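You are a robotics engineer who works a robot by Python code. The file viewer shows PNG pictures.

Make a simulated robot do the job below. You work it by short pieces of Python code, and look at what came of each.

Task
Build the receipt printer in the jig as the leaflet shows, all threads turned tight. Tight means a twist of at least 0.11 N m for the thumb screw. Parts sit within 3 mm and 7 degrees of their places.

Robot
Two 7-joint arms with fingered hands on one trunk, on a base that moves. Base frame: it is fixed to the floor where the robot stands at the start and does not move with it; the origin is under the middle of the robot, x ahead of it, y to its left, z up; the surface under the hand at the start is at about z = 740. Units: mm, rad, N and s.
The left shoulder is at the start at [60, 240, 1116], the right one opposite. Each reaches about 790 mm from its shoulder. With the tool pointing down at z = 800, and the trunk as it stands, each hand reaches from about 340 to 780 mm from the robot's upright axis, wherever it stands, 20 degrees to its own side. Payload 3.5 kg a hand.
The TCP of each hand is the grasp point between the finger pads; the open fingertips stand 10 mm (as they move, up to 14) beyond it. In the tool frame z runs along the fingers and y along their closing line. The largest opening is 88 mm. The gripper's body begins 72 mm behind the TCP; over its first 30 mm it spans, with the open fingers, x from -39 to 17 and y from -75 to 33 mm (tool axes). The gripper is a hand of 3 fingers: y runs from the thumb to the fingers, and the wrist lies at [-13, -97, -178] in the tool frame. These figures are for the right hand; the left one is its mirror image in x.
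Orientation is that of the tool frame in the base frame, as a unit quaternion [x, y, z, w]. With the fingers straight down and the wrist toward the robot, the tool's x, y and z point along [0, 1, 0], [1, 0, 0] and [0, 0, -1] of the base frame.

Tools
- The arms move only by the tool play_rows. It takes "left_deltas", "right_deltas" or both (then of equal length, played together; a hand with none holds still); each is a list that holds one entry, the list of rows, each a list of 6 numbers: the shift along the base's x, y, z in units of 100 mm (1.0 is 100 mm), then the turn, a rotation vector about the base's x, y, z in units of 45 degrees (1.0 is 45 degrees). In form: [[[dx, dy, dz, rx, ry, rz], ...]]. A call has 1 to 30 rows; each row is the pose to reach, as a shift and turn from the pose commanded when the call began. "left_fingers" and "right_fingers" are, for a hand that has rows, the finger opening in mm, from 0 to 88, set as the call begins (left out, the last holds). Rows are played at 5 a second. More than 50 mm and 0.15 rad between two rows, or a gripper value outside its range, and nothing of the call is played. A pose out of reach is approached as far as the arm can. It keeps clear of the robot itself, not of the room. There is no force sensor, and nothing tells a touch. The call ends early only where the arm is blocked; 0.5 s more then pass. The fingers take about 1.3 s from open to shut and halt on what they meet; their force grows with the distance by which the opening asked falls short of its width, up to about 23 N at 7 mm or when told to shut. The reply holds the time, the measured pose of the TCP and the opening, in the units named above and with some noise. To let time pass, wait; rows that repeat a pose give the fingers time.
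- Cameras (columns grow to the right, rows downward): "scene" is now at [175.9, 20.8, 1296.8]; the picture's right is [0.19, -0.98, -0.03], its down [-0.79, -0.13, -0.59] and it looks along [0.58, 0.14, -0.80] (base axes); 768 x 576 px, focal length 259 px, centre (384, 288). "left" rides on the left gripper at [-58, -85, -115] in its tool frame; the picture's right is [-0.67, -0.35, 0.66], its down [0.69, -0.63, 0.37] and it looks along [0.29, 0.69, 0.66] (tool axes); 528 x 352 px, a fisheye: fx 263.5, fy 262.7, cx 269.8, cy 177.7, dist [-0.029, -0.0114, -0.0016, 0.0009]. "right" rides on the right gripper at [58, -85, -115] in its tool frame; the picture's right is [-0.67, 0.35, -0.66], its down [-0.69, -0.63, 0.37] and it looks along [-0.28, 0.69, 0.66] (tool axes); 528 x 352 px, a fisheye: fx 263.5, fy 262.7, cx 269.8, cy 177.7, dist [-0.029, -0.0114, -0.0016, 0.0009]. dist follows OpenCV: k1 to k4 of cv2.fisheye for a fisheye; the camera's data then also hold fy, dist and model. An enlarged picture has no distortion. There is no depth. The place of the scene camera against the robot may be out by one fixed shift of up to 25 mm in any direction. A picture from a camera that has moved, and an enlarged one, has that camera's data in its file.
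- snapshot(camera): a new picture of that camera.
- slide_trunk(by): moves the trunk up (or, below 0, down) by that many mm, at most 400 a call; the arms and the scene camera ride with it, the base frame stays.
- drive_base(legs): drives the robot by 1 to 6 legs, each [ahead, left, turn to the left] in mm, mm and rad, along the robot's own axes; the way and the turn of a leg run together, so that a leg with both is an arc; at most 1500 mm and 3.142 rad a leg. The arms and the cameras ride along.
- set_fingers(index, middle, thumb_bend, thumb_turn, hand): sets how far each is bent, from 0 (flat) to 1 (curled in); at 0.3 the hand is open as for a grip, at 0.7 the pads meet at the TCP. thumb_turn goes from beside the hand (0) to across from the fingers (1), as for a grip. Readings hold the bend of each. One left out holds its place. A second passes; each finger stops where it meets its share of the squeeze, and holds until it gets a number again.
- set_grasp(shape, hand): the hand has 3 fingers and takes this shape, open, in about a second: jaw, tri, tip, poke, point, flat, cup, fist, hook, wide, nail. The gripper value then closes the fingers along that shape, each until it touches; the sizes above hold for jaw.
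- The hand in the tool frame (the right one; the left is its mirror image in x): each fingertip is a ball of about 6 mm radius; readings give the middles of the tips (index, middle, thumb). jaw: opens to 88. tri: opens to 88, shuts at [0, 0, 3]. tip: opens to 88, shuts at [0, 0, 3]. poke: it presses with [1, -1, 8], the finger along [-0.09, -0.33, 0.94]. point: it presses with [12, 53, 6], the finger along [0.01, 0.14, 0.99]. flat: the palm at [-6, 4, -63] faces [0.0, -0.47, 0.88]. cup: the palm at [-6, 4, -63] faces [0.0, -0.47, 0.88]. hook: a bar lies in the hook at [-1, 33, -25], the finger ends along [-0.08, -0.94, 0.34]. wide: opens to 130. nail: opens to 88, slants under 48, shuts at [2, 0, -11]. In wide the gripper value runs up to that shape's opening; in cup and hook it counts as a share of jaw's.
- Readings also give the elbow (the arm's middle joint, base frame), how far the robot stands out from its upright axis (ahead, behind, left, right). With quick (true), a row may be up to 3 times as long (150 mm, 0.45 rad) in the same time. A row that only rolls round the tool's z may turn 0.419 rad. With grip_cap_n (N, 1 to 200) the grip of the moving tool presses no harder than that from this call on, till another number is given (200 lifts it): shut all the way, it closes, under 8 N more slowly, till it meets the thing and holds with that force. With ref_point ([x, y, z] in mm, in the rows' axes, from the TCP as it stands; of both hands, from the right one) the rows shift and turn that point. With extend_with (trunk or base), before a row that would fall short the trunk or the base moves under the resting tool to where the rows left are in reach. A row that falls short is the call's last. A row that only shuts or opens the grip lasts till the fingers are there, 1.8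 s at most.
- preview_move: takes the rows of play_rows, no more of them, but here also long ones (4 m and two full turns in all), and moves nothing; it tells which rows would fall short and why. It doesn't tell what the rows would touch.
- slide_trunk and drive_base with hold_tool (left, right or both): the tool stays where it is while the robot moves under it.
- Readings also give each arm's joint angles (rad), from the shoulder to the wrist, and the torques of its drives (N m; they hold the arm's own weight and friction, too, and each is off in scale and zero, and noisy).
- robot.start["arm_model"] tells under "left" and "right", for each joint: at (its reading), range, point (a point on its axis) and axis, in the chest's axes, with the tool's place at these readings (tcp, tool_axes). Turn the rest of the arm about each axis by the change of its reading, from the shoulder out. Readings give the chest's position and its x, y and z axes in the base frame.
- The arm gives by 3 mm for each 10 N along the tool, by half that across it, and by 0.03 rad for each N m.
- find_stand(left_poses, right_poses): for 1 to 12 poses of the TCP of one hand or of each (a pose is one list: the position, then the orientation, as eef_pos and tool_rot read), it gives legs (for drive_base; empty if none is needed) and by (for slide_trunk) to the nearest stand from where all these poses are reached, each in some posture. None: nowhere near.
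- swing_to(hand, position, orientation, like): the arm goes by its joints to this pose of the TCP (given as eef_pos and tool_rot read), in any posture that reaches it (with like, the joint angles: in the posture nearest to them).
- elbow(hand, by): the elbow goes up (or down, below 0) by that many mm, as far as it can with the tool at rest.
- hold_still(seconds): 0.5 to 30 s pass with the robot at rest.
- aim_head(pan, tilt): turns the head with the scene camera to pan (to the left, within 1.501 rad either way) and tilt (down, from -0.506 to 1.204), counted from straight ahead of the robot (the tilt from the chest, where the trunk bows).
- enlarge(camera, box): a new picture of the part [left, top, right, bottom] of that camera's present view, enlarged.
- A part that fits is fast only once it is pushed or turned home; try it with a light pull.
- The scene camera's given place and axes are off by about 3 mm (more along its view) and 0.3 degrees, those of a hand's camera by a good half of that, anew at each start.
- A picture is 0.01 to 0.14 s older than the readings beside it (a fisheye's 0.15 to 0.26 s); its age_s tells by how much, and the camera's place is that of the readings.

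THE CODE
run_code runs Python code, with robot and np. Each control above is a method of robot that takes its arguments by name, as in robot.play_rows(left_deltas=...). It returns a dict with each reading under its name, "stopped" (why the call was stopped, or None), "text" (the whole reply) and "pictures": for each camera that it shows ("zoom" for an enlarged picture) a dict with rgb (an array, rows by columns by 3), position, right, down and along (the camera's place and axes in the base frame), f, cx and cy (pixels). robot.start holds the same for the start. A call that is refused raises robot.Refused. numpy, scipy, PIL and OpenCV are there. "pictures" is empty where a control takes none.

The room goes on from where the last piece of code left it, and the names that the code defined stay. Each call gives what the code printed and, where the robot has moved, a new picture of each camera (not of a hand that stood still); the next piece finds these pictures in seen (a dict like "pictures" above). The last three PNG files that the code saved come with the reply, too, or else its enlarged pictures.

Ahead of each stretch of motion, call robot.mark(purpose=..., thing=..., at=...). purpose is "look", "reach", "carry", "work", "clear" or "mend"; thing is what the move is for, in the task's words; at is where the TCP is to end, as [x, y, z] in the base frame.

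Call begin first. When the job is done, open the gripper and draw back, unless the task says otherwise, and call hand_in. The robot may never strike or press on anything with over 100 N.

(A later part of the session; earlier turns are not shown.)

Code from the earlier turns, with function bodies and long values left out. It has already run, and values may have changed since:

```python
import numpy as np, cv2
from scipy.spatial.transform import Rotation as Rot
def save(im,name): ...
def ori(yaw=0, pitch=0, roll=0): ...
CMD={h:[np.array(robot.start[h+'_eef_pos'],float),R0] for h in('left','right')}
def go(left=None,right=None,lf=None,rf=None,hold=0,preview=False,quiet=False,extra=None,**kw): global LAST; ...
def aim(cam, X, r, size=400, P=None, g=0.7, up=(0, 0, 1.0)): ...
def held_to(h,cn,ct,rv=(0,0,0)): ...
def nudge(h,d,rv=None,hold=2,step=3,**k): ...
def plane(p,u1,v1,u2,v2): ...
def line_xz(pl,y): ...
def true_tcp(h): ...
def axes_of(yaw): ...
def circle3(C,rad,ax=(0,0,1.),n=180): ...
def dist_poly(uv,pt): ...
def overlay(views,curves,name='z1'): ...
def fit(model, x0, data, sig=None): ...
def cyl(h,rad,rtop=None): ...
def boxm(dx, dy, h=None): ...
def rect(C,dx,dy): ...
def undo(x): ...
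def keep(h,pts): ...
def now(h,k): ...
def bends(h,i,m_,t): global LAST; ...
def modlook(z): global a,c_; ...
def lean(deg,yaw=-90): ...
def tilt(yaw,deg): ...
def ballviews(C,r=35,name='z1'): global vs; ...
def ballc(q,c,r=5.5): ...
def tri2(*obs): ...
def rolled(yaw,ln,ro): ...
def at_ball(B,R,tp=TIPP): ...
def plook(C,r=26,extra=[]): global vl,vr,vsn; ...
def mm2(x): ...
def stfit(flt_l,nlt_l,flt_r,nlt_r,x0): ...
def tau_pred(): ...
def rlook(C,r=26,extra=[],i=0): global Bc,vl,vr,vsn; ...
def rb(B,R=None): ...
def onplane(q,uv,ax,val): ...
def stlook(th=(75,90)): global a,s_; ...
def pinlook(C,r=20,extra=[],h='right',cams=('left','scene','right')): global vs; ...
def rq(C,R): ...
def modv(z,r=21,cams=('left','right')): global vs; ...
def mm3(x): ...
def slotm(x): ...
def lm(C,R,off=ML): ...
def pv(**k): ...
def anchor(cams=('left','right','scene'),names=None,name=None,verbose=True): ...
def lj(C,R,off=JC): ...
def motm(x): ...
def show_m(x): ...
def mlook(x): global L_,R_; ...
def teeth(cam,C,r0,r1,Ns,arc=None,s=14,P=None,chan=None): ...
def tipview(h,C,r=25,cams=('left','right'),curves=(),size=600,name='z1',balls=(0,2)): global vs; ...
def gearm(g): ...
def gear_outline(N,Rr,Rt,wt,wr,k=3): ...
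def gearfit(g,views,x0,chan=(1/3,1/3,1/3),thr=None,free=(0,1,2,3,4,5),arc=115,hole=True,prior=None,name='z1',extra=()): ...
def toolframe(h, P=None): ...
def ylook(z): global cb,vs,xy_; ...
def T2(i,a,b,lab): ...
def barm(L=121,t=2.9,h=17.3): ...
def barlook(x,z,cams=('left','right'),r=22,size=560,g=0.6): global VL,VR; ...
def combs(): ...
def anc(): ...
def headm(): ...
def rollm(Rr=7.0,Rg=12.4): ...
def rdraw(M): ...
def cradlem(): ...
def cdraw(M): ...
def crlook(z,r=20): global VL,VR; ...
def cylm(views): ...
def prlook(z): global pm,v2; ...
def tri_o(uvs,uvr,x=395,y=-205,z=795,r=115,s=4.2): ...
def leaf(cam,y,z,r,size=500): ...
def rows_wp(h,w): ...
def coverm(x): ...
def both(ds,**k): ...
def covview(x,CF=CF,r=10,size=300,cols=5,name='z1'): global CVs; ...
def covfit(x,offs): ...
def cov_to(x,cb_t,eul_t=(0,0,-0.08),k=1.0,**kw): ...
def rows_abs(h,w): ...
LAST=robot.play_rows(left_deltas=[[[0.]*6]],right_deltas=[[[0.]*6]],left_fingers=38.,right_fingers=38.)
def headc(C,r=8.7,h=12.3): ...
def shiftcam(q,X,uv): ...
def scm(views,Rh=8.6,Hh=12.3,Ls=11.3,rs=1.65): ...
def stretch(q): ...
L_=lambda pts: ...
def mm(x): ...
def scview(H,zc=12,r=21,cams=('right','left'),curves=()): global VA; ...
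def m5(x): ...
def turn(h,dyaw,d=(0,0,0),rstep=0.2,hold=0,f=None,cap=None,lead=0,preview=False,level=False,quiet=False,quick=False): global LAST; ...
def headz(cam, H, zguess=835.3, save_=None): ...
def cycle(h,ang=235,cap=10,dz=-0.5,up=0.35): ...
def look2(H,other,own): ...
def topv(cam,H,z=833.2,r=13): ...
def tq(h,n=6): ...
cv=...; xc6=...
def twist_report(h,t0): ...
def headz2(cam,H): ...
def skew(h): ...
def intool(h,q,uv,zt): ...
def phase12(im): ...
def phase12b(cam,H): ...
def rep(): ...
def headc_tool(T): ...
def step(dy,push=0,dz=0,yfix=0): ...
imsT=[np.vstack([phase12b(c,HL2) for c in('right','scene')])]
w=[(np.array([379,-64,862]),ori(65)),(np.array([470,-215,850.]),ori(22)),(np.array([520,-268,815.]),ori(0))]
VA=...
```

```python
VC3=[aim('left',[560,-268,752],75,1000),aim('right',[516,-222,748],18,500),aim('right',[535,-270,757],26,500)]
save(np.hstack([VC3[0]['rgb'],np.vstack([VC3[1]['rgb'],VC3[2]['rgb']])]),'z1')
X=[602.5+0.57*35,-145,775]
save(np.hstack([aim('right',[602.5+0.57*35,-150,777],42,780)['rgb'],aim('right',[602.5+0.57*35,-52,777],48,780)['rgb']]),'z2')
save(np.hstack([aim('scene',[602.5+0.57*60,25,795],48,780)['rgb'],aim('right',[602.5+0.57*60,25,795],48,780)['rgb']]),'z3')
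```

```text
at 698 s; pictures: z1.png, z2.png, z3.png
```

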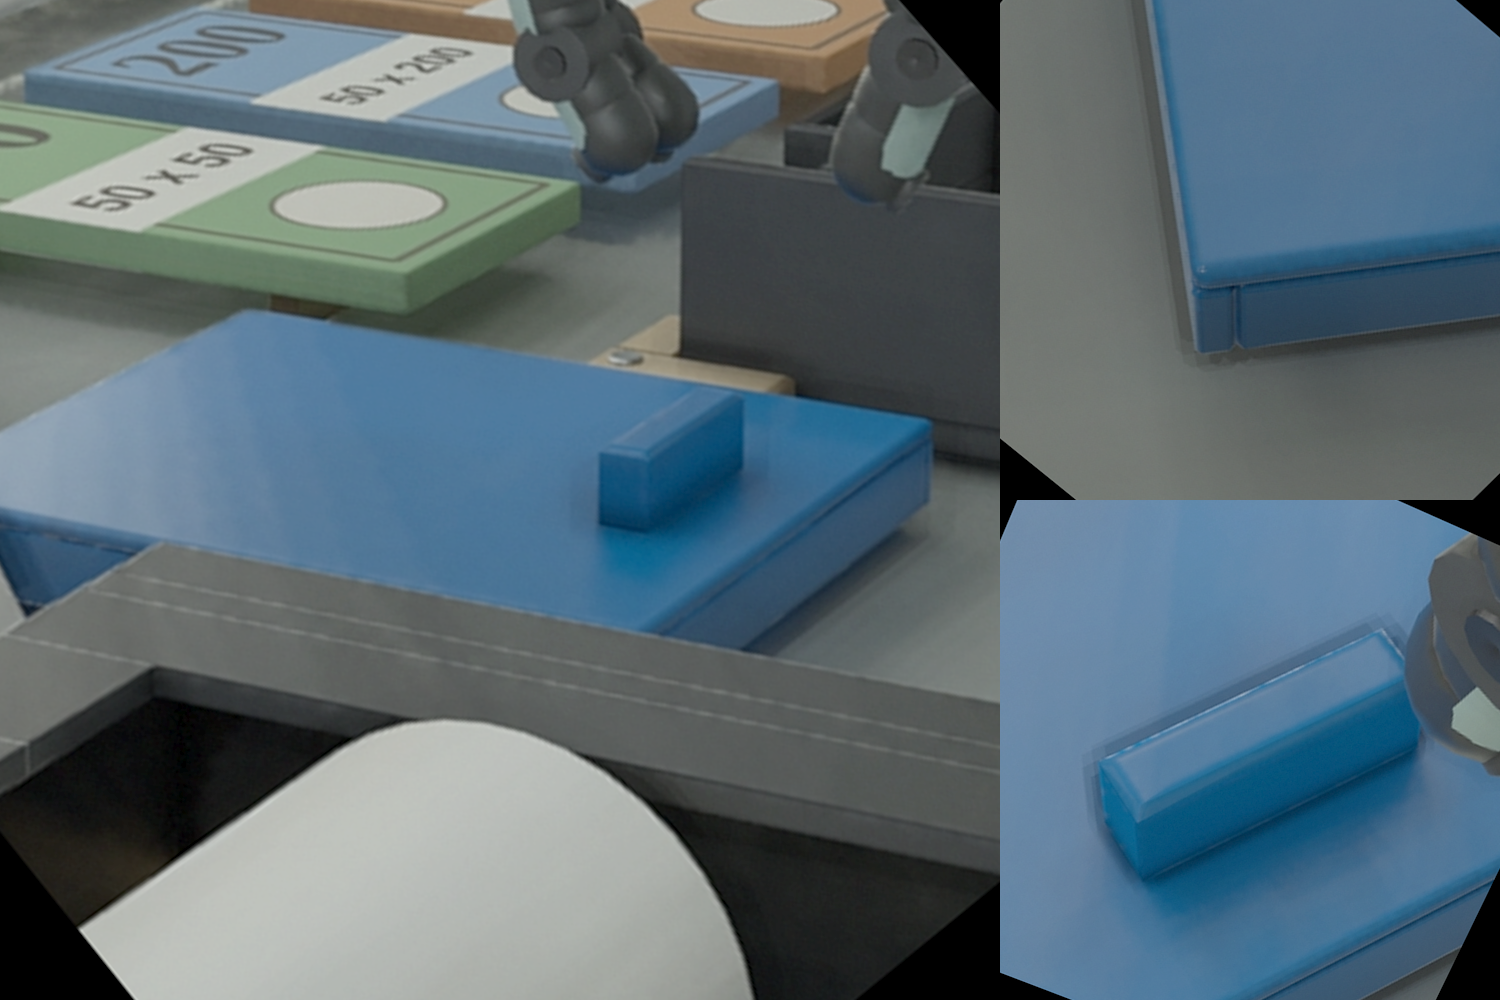

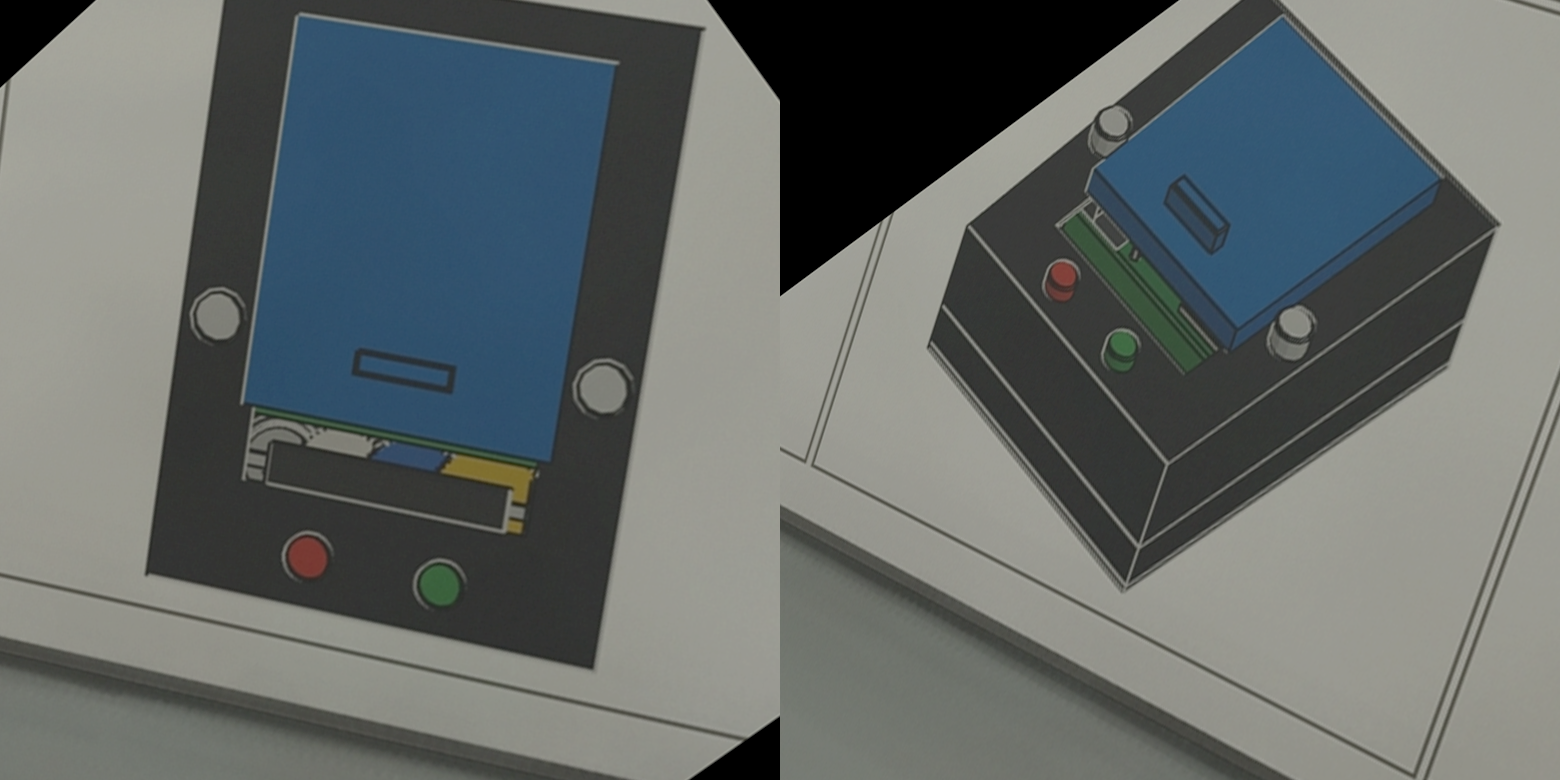

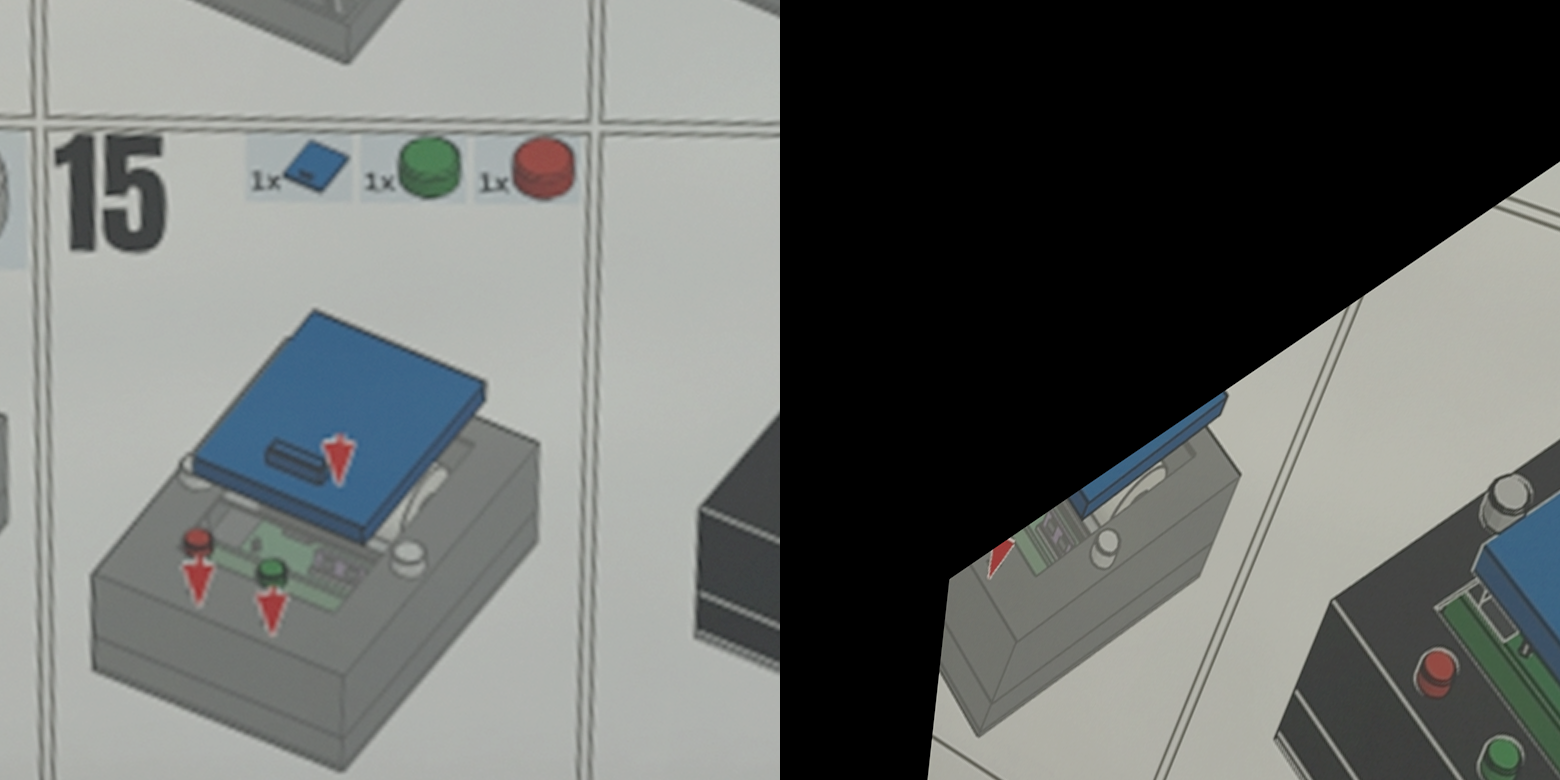

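```python
Lv=shiftcam(VC3[0],coverm(xc6)['wBR'],(155,668))
for nm,a,b,c in(('FRt',(931,420),(756,505),(741,455)),('FRb',(930,505),(742,543),(737,493)),('hLFt',(648,455),(403,518),(438,497)),('hLFb',(647,531),(406,555),(440,532)),('hLRt',(600,452),(389,491),(419,476)),('hRFb',(744,470),(559,499),(564,470))):
    X1,e1=tri2((Lv,a),(VA[0],b)); X2,e2=tri2((Lv,a),(VA[1],c)); print(nm,X1.round(1),round(e1,1),X2.round(1),round(e2,1))
src=np.float32([(147,574),(595,669),(704,28),(217,315),(603,387),(307,556),(439,583)])
dst=np.float32([(291.5,76.5),(291.5,-73.5),(491.5,-73.5),(379.5,64.5),(379.5,-61.5),(308.4,23.5),(308.4,-20.5)])
Hh,_=cv2.findHomography(src,dst); f=lambda P_:cv2.perspectiveTransform(np.float32([P_]),Hh)[0].round(1)
print('res',(f(src)-dst).round(1).tolist()); print('lid',f([(298,15),(618,63),(551,461),(245,402)]).tolist(),'handle',f([(356,349),(455,366),(452,393),(353,375)]).tolist(),'window front',f([(244,479),(524,534)]).tolist())
```

```text
cam shift [-1.58  0.2 ]
FRt [ 510.5 -319.7  757.3] 0.2 [ 509.4 -317.8  758. ] 0.2
FRb [ 510.4 -320.6  743.1] 0.1 [ 509.6 -318.4  744. ] 0.2
hLFt [ 526.5 -252.7  769.7] 0.5 [ 525.8 -252.   769.9] 0.1
hLFb [ 526.2 -253.   757.9] 0.0 [ 525.8 -252.5  758.1] 0.1
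hLRt [ 533.8 -252.8  768.7] 0.1 [ 533.3 -252.1  769. ] 0.1
hRFb [ 526.4 -285.5  757.2] 0.3 [ 525.6 -283.8  757.9] 0.2
res [[-0.10000000149011612, -0.30000001192092896], [0.10000000149011612, -0.10000000149011612], [-0.10000000149011612, -0.10000000149011612], [0.20000000298023224, 0.10000000149011612], [0.10000000149011612, 0.0], [-0.10000000149011612, 0.20000000298023224], [0.0, 0.20000000298023224]]
lid [[477.0, 51.900001525878906], [477.3999938964844, -49.79999923706055], [353.79998779296875, -49.29999923706055], [353.70001220703125, 51.400001525878906]] handle [[377.1000061035156, 17.700000762939453], [377.6000061035156, -14.600000381469727], [369.0, -15.0], [368.79998779296875, 17.399999618530273]] window front [[328.8999938964844, 48.099998474121094], [329.3999938964844, -44.599998474121094]]
at 698 s; pictures: none, as the robot has not moved
```

```python
for nm,b,c in(('FL',(251,700),(335,660)),('FR',(756,505),(741,455)),('BL',(88,238),(43,275))):
    print(nm,onplane(VA[0],b,2,757.3).round(1),onplane(VA[1],c,2,757.6).round(1))
for nm,b,c in(('hLF',(406,555),(440,532)),('hRF',(559,499),(564,470))):
    print(nm,onplane(VA[0],b,2,757.7).round(1),onplane(VA[1],c,2,758).round(1))
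def lidm(x,L=123.,W=100.,Hh=14.):
    # x: centre of the handle's foot, euler
    C=np.array(x[:3]); R=Rot.from_euler('xyz',x[3:6],degrees=True); f=lambda a,b,c=0:C+R.apply([a,b,c]); ln=lambda a,b:np.linspace(a,b,30); d={}
    for nx,a,ha in(('F',-20,-4),('B',L-20,4)):
        for ny,s in(('L',1),('R',-1)):
            k=nx+ny; d[k+'t']=f(a,s*W/2,-0.4); d[k+'b']=f(a,s*W/2,-Hh); d[k]=ln(d[k+'t'],d[k+'b'])
            d['h'+k+'t']=f(ha,s*16,11.6); d['h'+k+'b']=f(ha,s*16,0); d['h'+k]=ln(d['h'+k+'t'],d['h'+k+'b'])
    for k,(a,b) in dict(F=('FL','FR'),B=('BL','BR'),L=('FL','BL'),R=('FR','BR')).items():
        for p_ in('','h'):
            for t_ in'tb': d[p_+k+t_]=ln(d[p_+a+t_],d[p_+b+t_])
    d['curves']=[d[p_+k] for p_ in('','h') for k in('Ft','Bt','Lt','Rt','Fb','Lb','Rb','FL','FR','BL','BR')]
    d['cb']=f(L/2-20,0,-Hh); return d
xl=np.array([529.8,-268.2,758,0,0,0]); overlay(VA,[(c,(255,255,0)) for c in lidm(xl)['curves']],'z1'); print(true_tcp('right'))
```

```text
FL [ 510.7 -217.7  757.3] [ 509.6 -216.8  757.6]
FR [ 510.7 -319.7  757.3] [ 509.4 -318.   757.6]
BL [ 634.6 -217.8  757.3] [ 633.4 -217.5  757.6]
hLF [ 526.4 -253.1  757.7] [ 525.7 -252.5  758. ]
hRF [ 526.4 -285.2  757.7] [ 525.7 -283.7  758. ]
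[ 518.93982055 -270.01476545  817.23612322]
at 698 s; pictures: z1.png
```

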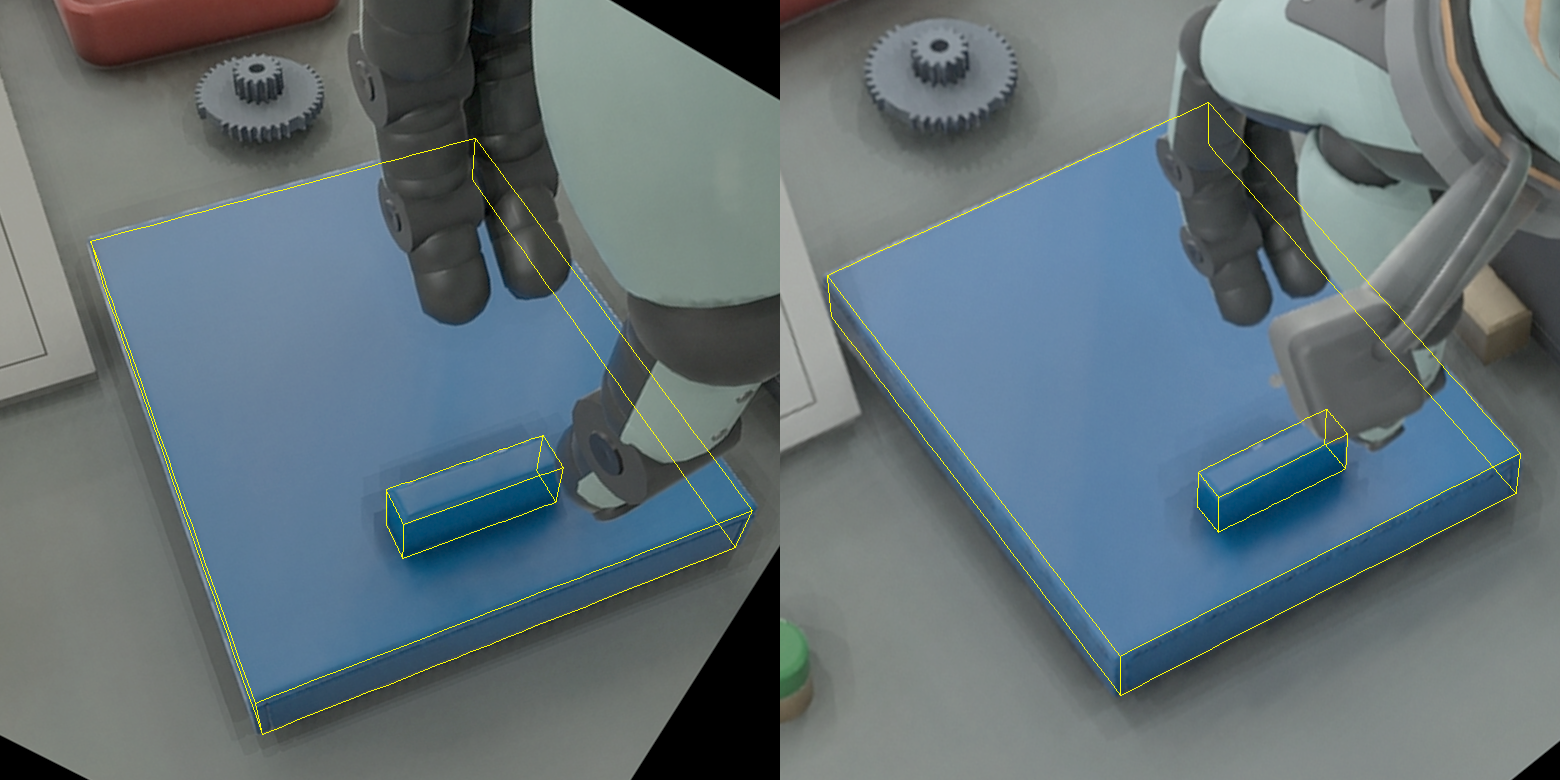

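```python
def lidm2(x): return lidm(x,124.,101.,14.)
xl=np.array([529.7,-268.0,758,0,0,0]); lc=[(c,(255,255,0)) for c in lidm2(xl)['curves']]
pG,RG=at_ball([529.7,-268.0,766.0],ori(0,-5),np.array([-1.0,-0.5,3.2])); print(pG)
go(right=[(pG+[0,0,24],RG),(pG+[0,0,14],RG)],step=20,blend=6,hold=2)
anchor(cams=('right',),names=['nailBR'])
tp=tipview('right',[529.7,-268,770],34,('right','left','scene'),lc,520,'z1',(0,1,2))
```

```text
[ 529.91919897 -267.          769.23140091]
right t 699.4 pos [ 529.9 -267.5  783. ] err [-0.  -0.5 -0.2] rot err [-0.17  0.14  0.07] open 25.6 tips [[5.0, 18.3, 3.4], [-8.6, 18.4, 3.4], [-0.4, -18.6, 2.8]]
right anchors ['nailBR'] corr [-0.29  1.02  0.1 ] [-0.3 -0.  -0.5] res [0.02]
true tcp [ 529.2 -268.1  782.3] tips [[547.8, -263.1, 780.5], [547.9, -276.7, 780.5], [511.0, -268.5, 777.9]]
at 699 s; pictures: scene, right, z1.png
```

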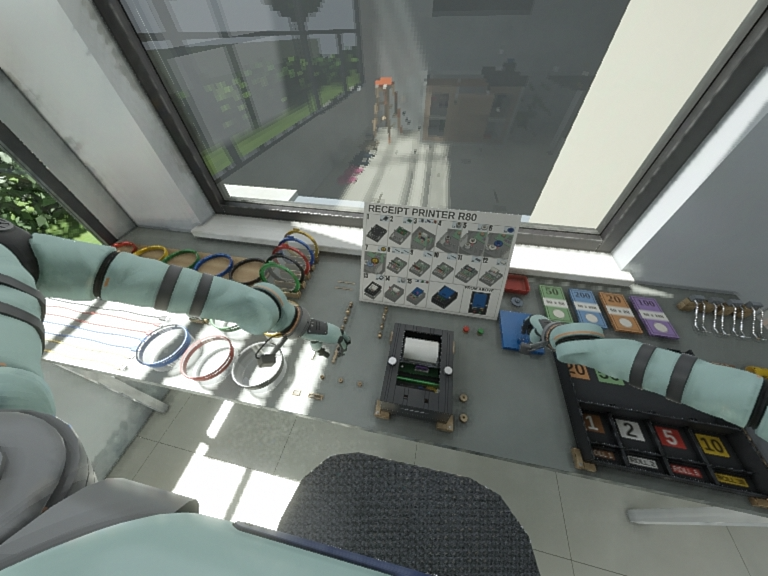

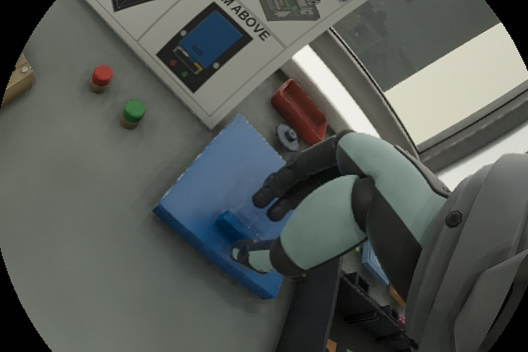

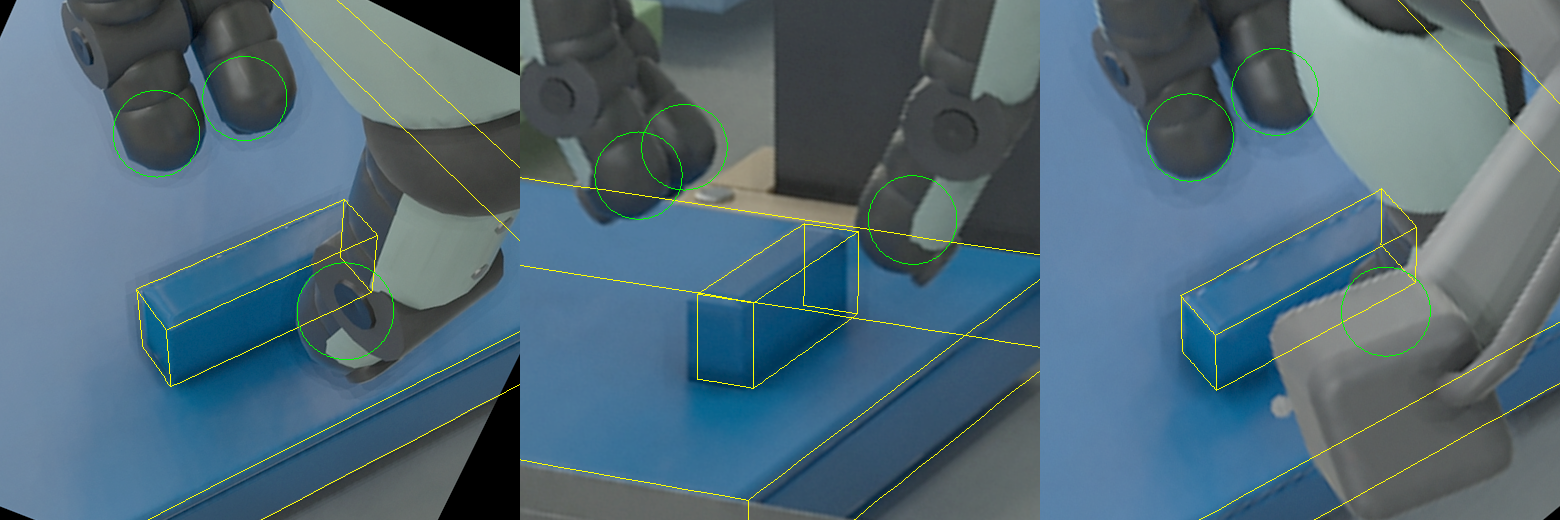

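```python
go(right=[(CMD['right'][0]+[0.3,0.6,-6],None),(CMD['right'][0]+[0.3,0.6,-12.6],None)],step=6,blend=2,hold=2,rf=16)
t0R=LAST['right_joint torques']
anchor(cams=('right',),names=['nailBR'])
tp=tipview('right',[529.7,-268,764],26,('right','left'),lc,780,'z1',(0,1,2))
```

```text
right t 700.8 pos [ 529.1 -265.8  769.9] err [-1.1  0.6 -0.7] rot err [-0.08  0.06  0.08] open 16.8 tips [[4.7, 13.1, 2.5], [-8.6, 14.5, 3.6], [0.1, -13.3, 1.9]]
right anchors ['nailBR'] corr [-0.28  0.81  0.12] [-0.2 -0.  -0.4] res [0.02]
true tcp [ 528.6 -266.2  769.3] tips [[541.9, -261.5, 767.9], [543.4, -274.8, 767.0], [515.5, -266.2, 766.3]]
at 701 s; pictures: scene, right, z1.png
```

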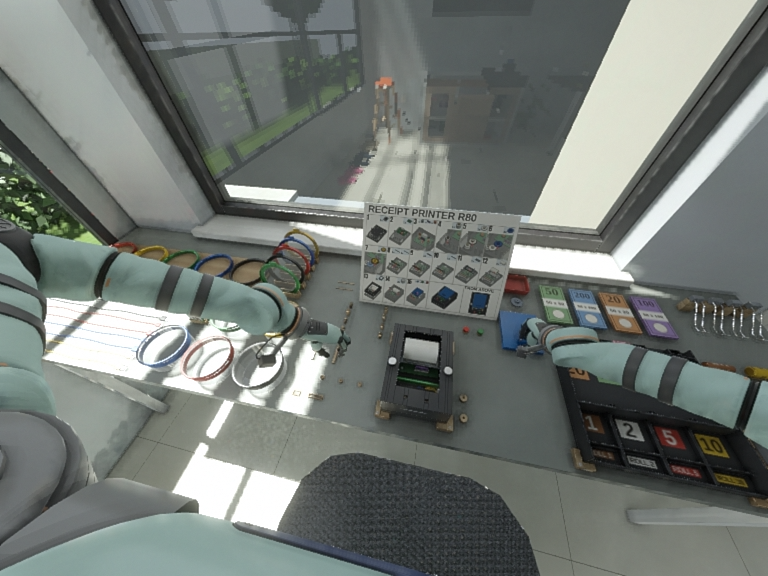

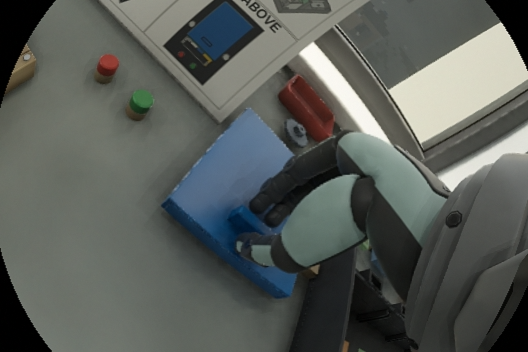

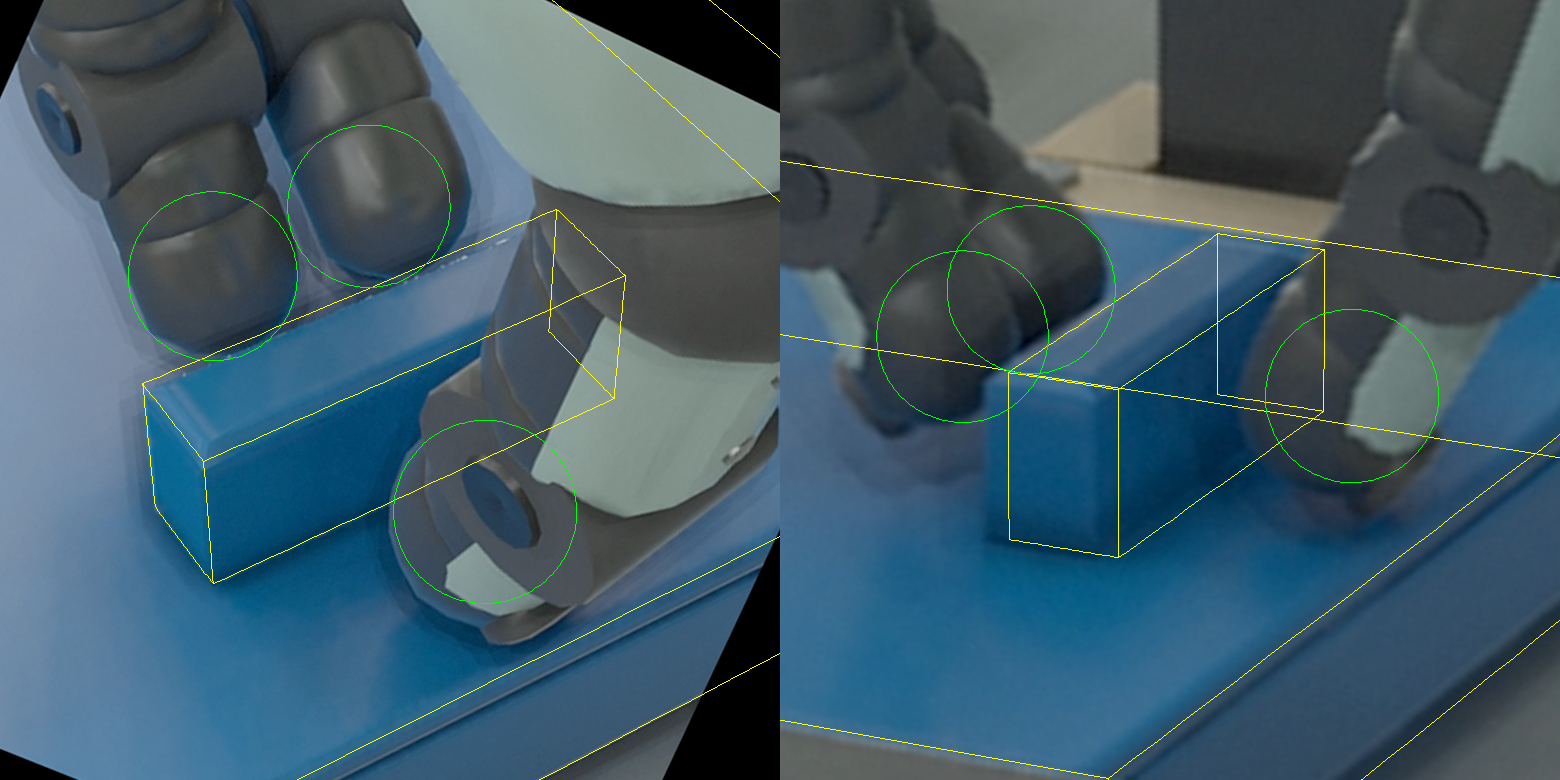

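```python
go(right=[(CMD['right'][0]+[0.6,0,-0.3],None)],n=1,hold=2,rf=0,extra=dict(grip_cap_n=10))
robot.mark(purpose='carry',thing='lid',at=[374,2.5,846])
go(right=[(CMD['right'][0]+[0,0,40],None)],step=10,hold=2)
anchor(cams=('right',),names=['nailBR'])
xl2=xl+[0,0,40,0,0,0]; lc=[(c,(255,255,0)) for c in lidm2(xl2)['curves']]
VA=[aim(c,[570,-268,790],85,780) for c in('right','left')]; overlay(VA,lc,'z1')
```

```text
right t 702.2 pos [ 529.4 -267.4  769.6] err [-1.4 -1.  -0.7] rot err [-0.08  0.06  0.08] open 3.2 tips [[3.7, 6.4, 4.1], [-9.9, 7.4, 3.0], [0.4, -8.9, 2.5]]
right t 703.9 pos [ 531.7 -266.6  809. ] err [ 0.9 -0.2 -1.3] rot err [-0.08  0.22 -0.08] open 3.1 tips [[3.7, 6.4, 4.1], [-9.9, 7.4, 3.0], [0.4, -8.9, 2.5]]
right anchors ['nailBR'] corr [ 0.46 -0.46  0.5 ] [0.1 0.5 0.4] res [0.02]
at 704 s; pictures: scene, right, z1.png
```

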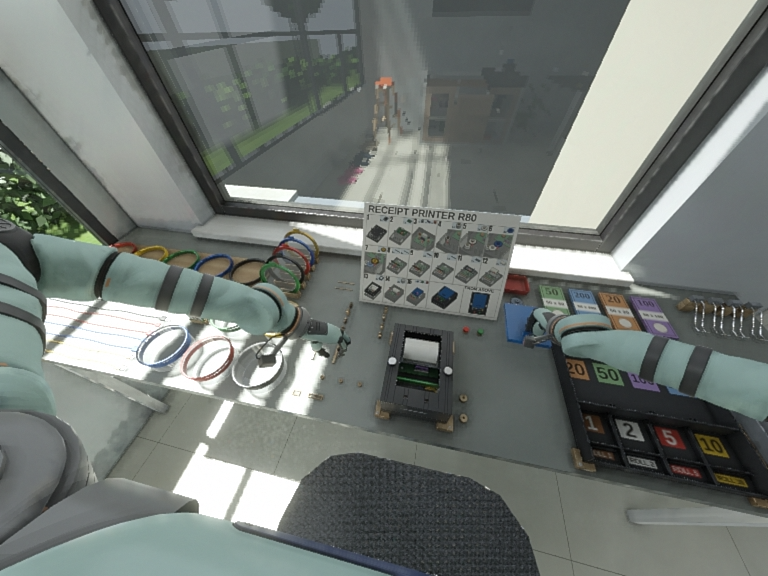

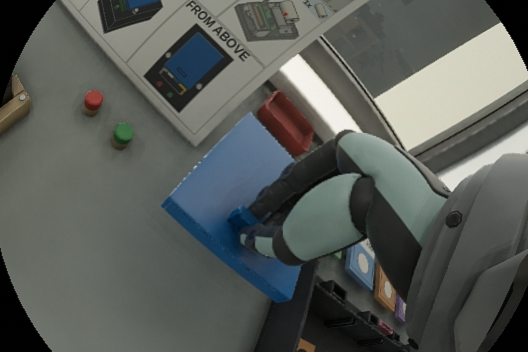

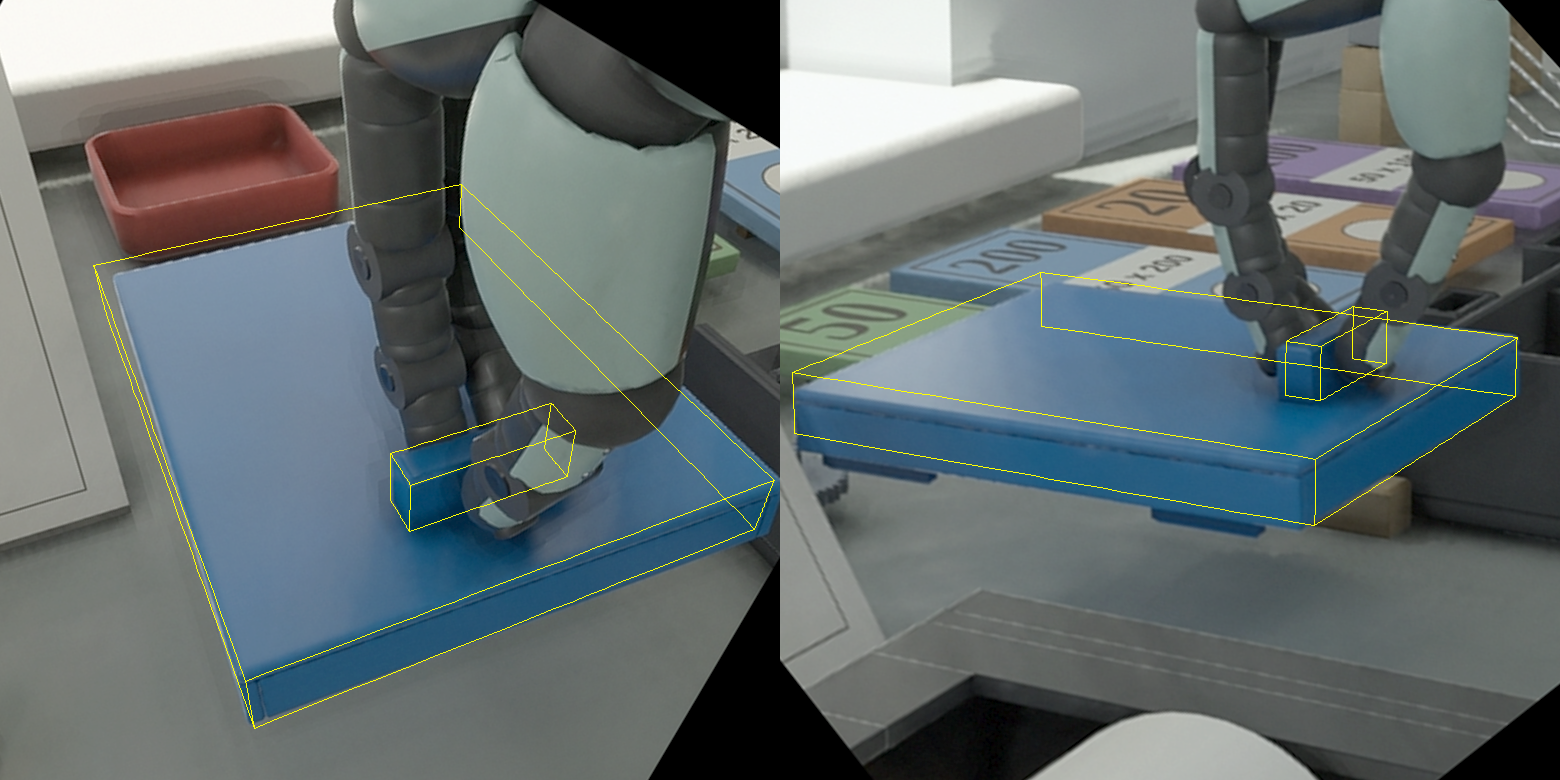

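```python
shiftcam(VA[1],coverm(xc6)['wBR'],(974-780,675))
xl2=fit(lidm2,xl2,[(VA[0],'BLt',[(114,275)]),(VA[0],'FLt',[(245,677)]),(VA[0],'FLb',[(251,724)]),(VA[0],'FRb',[(768,533)]),(VA[0],'hFLb',[(409,532)]),
 (VA[1],'FLt',L_([(1303,470)])),(VA[1],'FLb',L_([(1303,528)])),(VA[1],'FRt',L_([(1517,338)])),(VA[1],'FRb',L_([(1514,397)])),(VA[1],'BLt',L_([(795,391)])),(VA[1],'BRt',L_([(1050,280)]))],np.array([3,3,3,4,4,4.]))
XT=np.array([373.7,1.45,834.9,0,0,-0.08])
dR=Rot.from_euler('xyz',XT[3:],degrees=True)*Rot.from_euler('xyz',xl2[3:],degrees=True).inv()
pT,RT=held_to('right',xl2[:3],XT[:3],np.degrees(dR.as_rotvec())); print(pT)
p=CMD['right'][0]
w=[(np.array([p[0]-25,p[1],850]),None),(np.array([430,-200,880.]),RT),(pT+[0,-25,34],RT),(pT+[0,0,30],RT),(pT+[0,0,14],RT)]
if pv(right=w,step=28,blend=14):
    go(right=w,step=28,blend=14,hold=2); print(LAST['right_joint angles'])
    anchor(names=['nailBR','nailFL','nailFR','nailBL'])
    xl3=XT+[0,0,14,0,0,0]; lc=[(c,(255,255,0)) for c in lidm2(xl3)['curves']]
    VA=[aim(c,[405,1,835],88,780,g=0.6) for c in('right','left')]; overlay(VA,lc+cv,'z1'); overlay([aim('scene',[405,1,835],88,780,g=0.6)],lc+cv,'z2')
```

```text
cam shift [-1.56  0.17]
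fit [ 529.66 -268.79  797.06   -1.13    1.59   -1.86] res px [-0.  0. -1.  0.  4.  1. -3.  1.  3.  1. -2. -5. -1.  4.  0. -1.  3. -2. -3. -2. -0.  1. -0. -1. -1. -1.  1. -1.]
[374.45761114   3.66258058 848.26555555]
every row is in reach
right t 707.9 pos [375.    5.6 863.5] err [0.5 1.9 1.2] rot err [ 0.13 -0.04 -0.09] open 4.1 tips [[3.7, 6.4, 4.1], [-9.9, 7.4, 3.0], [0.4, -8.9, 2.5]]
[0.901, 0.428, -1.342, 2.061, 0.834, -2.124, 2.33]
left anchors []
right anchors ['nailFL'] corr [-0.04  0.05 -0.07] [-0.  -0.1 -0. ] res [0.]
scene anchors ['nailFL', 'nailFR'] corr [-0.04  0.08  0.03] [-0.1  0.   0.3] res [0.01 0.01]
at 708 s; pictures: scene, right, z1.png, z2.png
```

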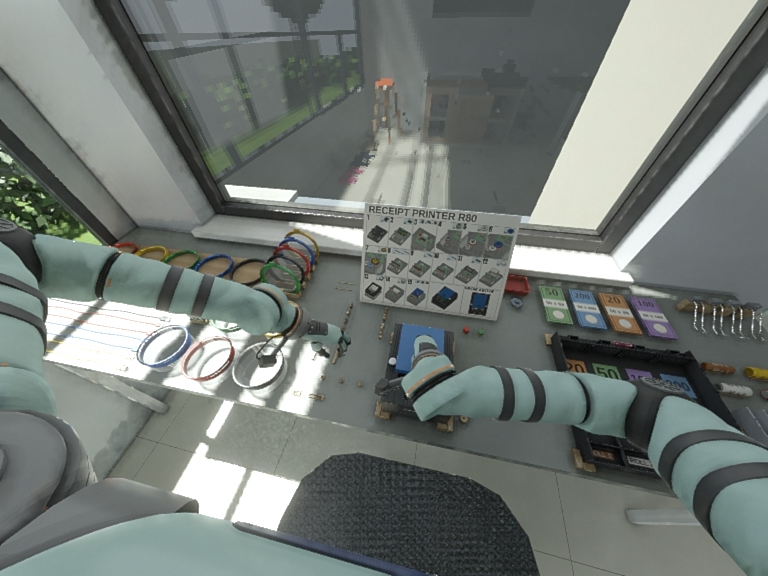

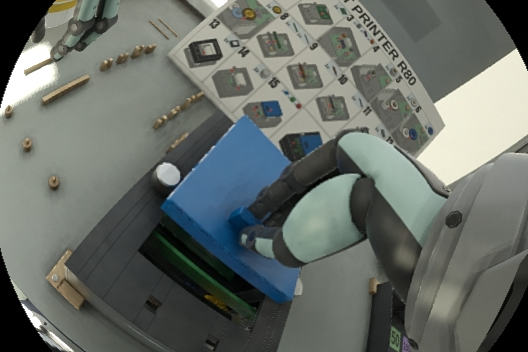

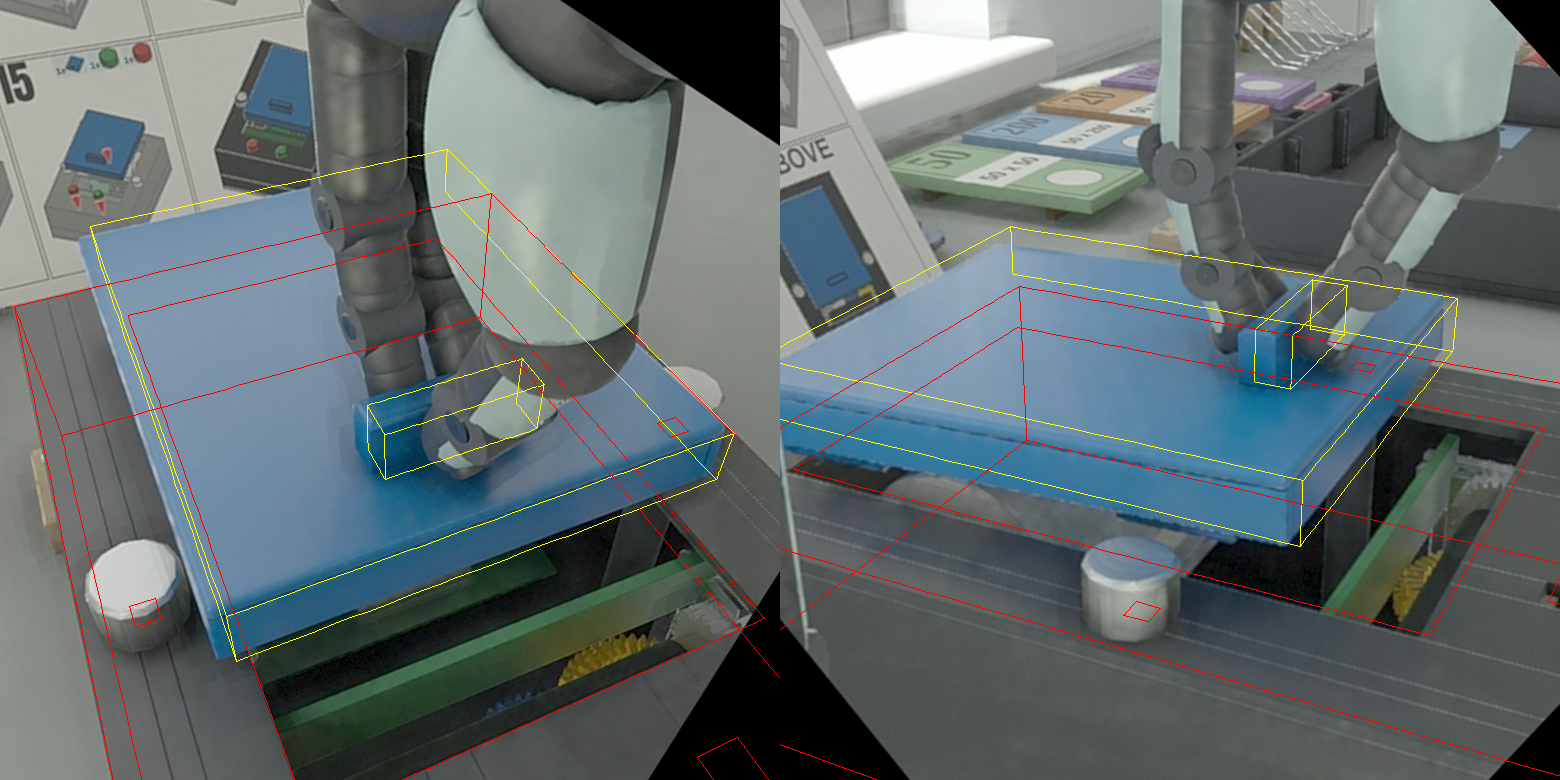

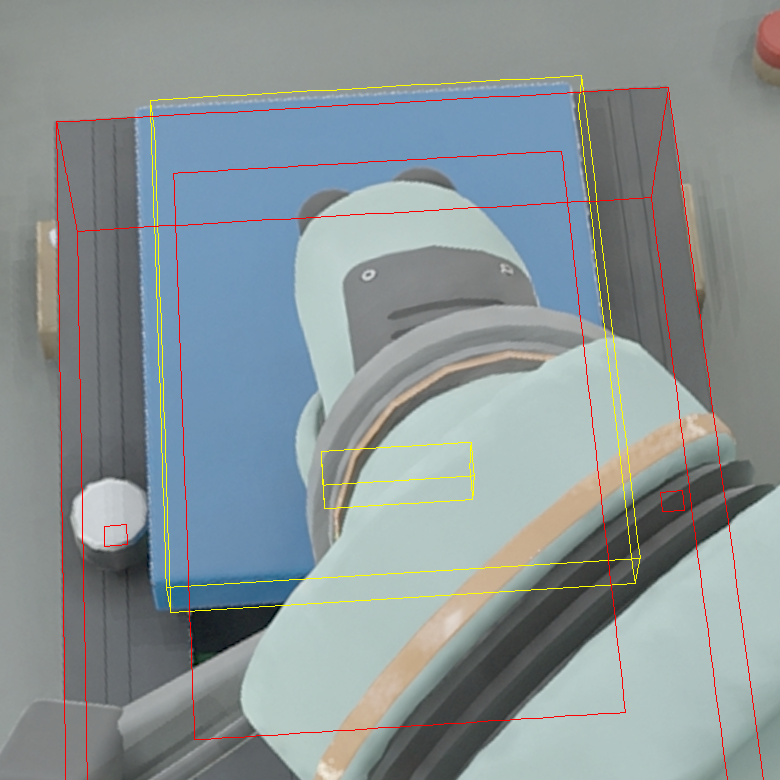

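```python
Sv=aim('scene',[405,1,835],88,780,g=0.6)
shiftcam(VA[1],coverm(xc6)['wFL'],(1412-780,633))
xl3=fit(lidm2,xl3,[(Sv,'BLt',[(136,108)]),(Sv,'BRt',[(572,83)]),(Sv,'FLt',[(152,583)]),(Sv,'FLb',[(157,609)]),
 (VA[0],'BLt',[(79,238)]),(VA[0],'FLt',[(208,609)]),(VA[0],'FLb',[(219,658)]),(VA[0],'hFLb',[(370,475)]),
 (VA[1],'FLt',L_([(1288,484)])),(VA[1],'FLb',L_([(1288,546)])),(VA[1],'FRt',L_([(1441,295)])),(VA[1],'FRb',L_([(1438,350)])),(VA[1],'BRt',L_([(1003,245)]))],np.array([3,3,3,4,4,4.]))
Ml=lidm2(xl3); print({k:Ml[k].round(1) for k in('FLb','FRb','BLb','BRb')})
```

```text
cam shift [-3.17 -0.44]
fit [373.91   4.14 849.9    0.82   2.4    0.07] res px [  2.  -1.  -4.   3.   1.  -0.   0.   2.   2.   0.  -0.   4.   0.   4.   1.   3.  -8. -13.  -8.  -6.  -1.   0.  -0.  -1. -10.  -2.   0.   2.   1.   0.   1.   0.]
{'FLb': array([353.3,  54.8, 837.5]), 'FRb': array([353.4, -46.2, 836. ]), 'BLb': array([477.2,  55. , 832.3]), 'BRb': array([477.3, -46. , 830.8])}
at 708 s; pictures: 7314_zoom.png
```

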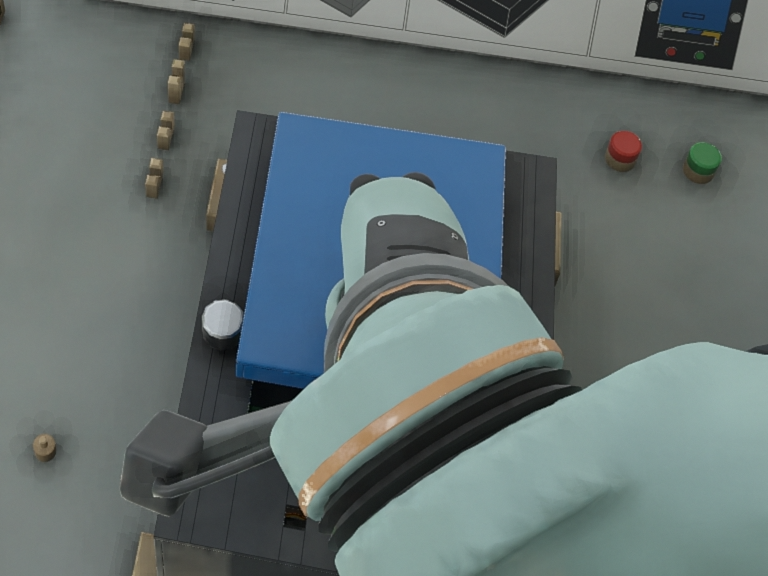

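```python
XT=np.array([373.7,1.45,834.9,0,0,-0.08])
dR=Rot.from_euler('xyz',XT[3:],degrees=True)*Rot.from_euler('xyz',xl3[3:],degrees=True).inv()
tg=XT[:3]+[0,0.6,6.5]
p,R=held_to('right',xl3[:3],tg,np.degrees(dR.as_rotvec()))
print(p,CMD['right'][0],np.degrees(dR.as_rotvec()))
robot.mark(purpose='carry',thing='lid',at=[float(v) for v in p+[0,0,-6.5]])
r=go(right=[(p,R)],step=3,rstep=0.02,hold=2,ease=False)
t0=r['right_joint torques']; print(t0)
xg=np.r_[tg,XT[3:]]
vs=aim('scene',[410,1.5,835],110,size=760)
vl=aim('left',[410,40,828],100,size=760)
overlay([vs,vl],[(c,(255,255,0)) for c in lidm2(xg)['curves']]+[(c,(255,0,0)) for c in coverm(xc6)['curves']],'z1')
save(np.hstack([vs['rgb'],vl['rgb']]),'z2')
```

```text
[373.68420213   1.76916521 853.77711757] [374.45761114   3.66258058 862.26555555] [-0.81716387 -2.39980714 -0.13747949]
right t 708.9 pos [372.9   1.3 853. ] err [-0.8 -0.5 -0.8] rot err [-0.09  0.31  0.13] open 4.1 tips [[3.7, 6.4, 4.1], [-9.9, 7.4, 3.0], [0.4, -8.9, 2.5]]
[9.96, 0.42, 5.3, 2.74, -0.52, -0.1, -0.21]
at 709 s; pictures: scene, right, z1.png, z2.png
```

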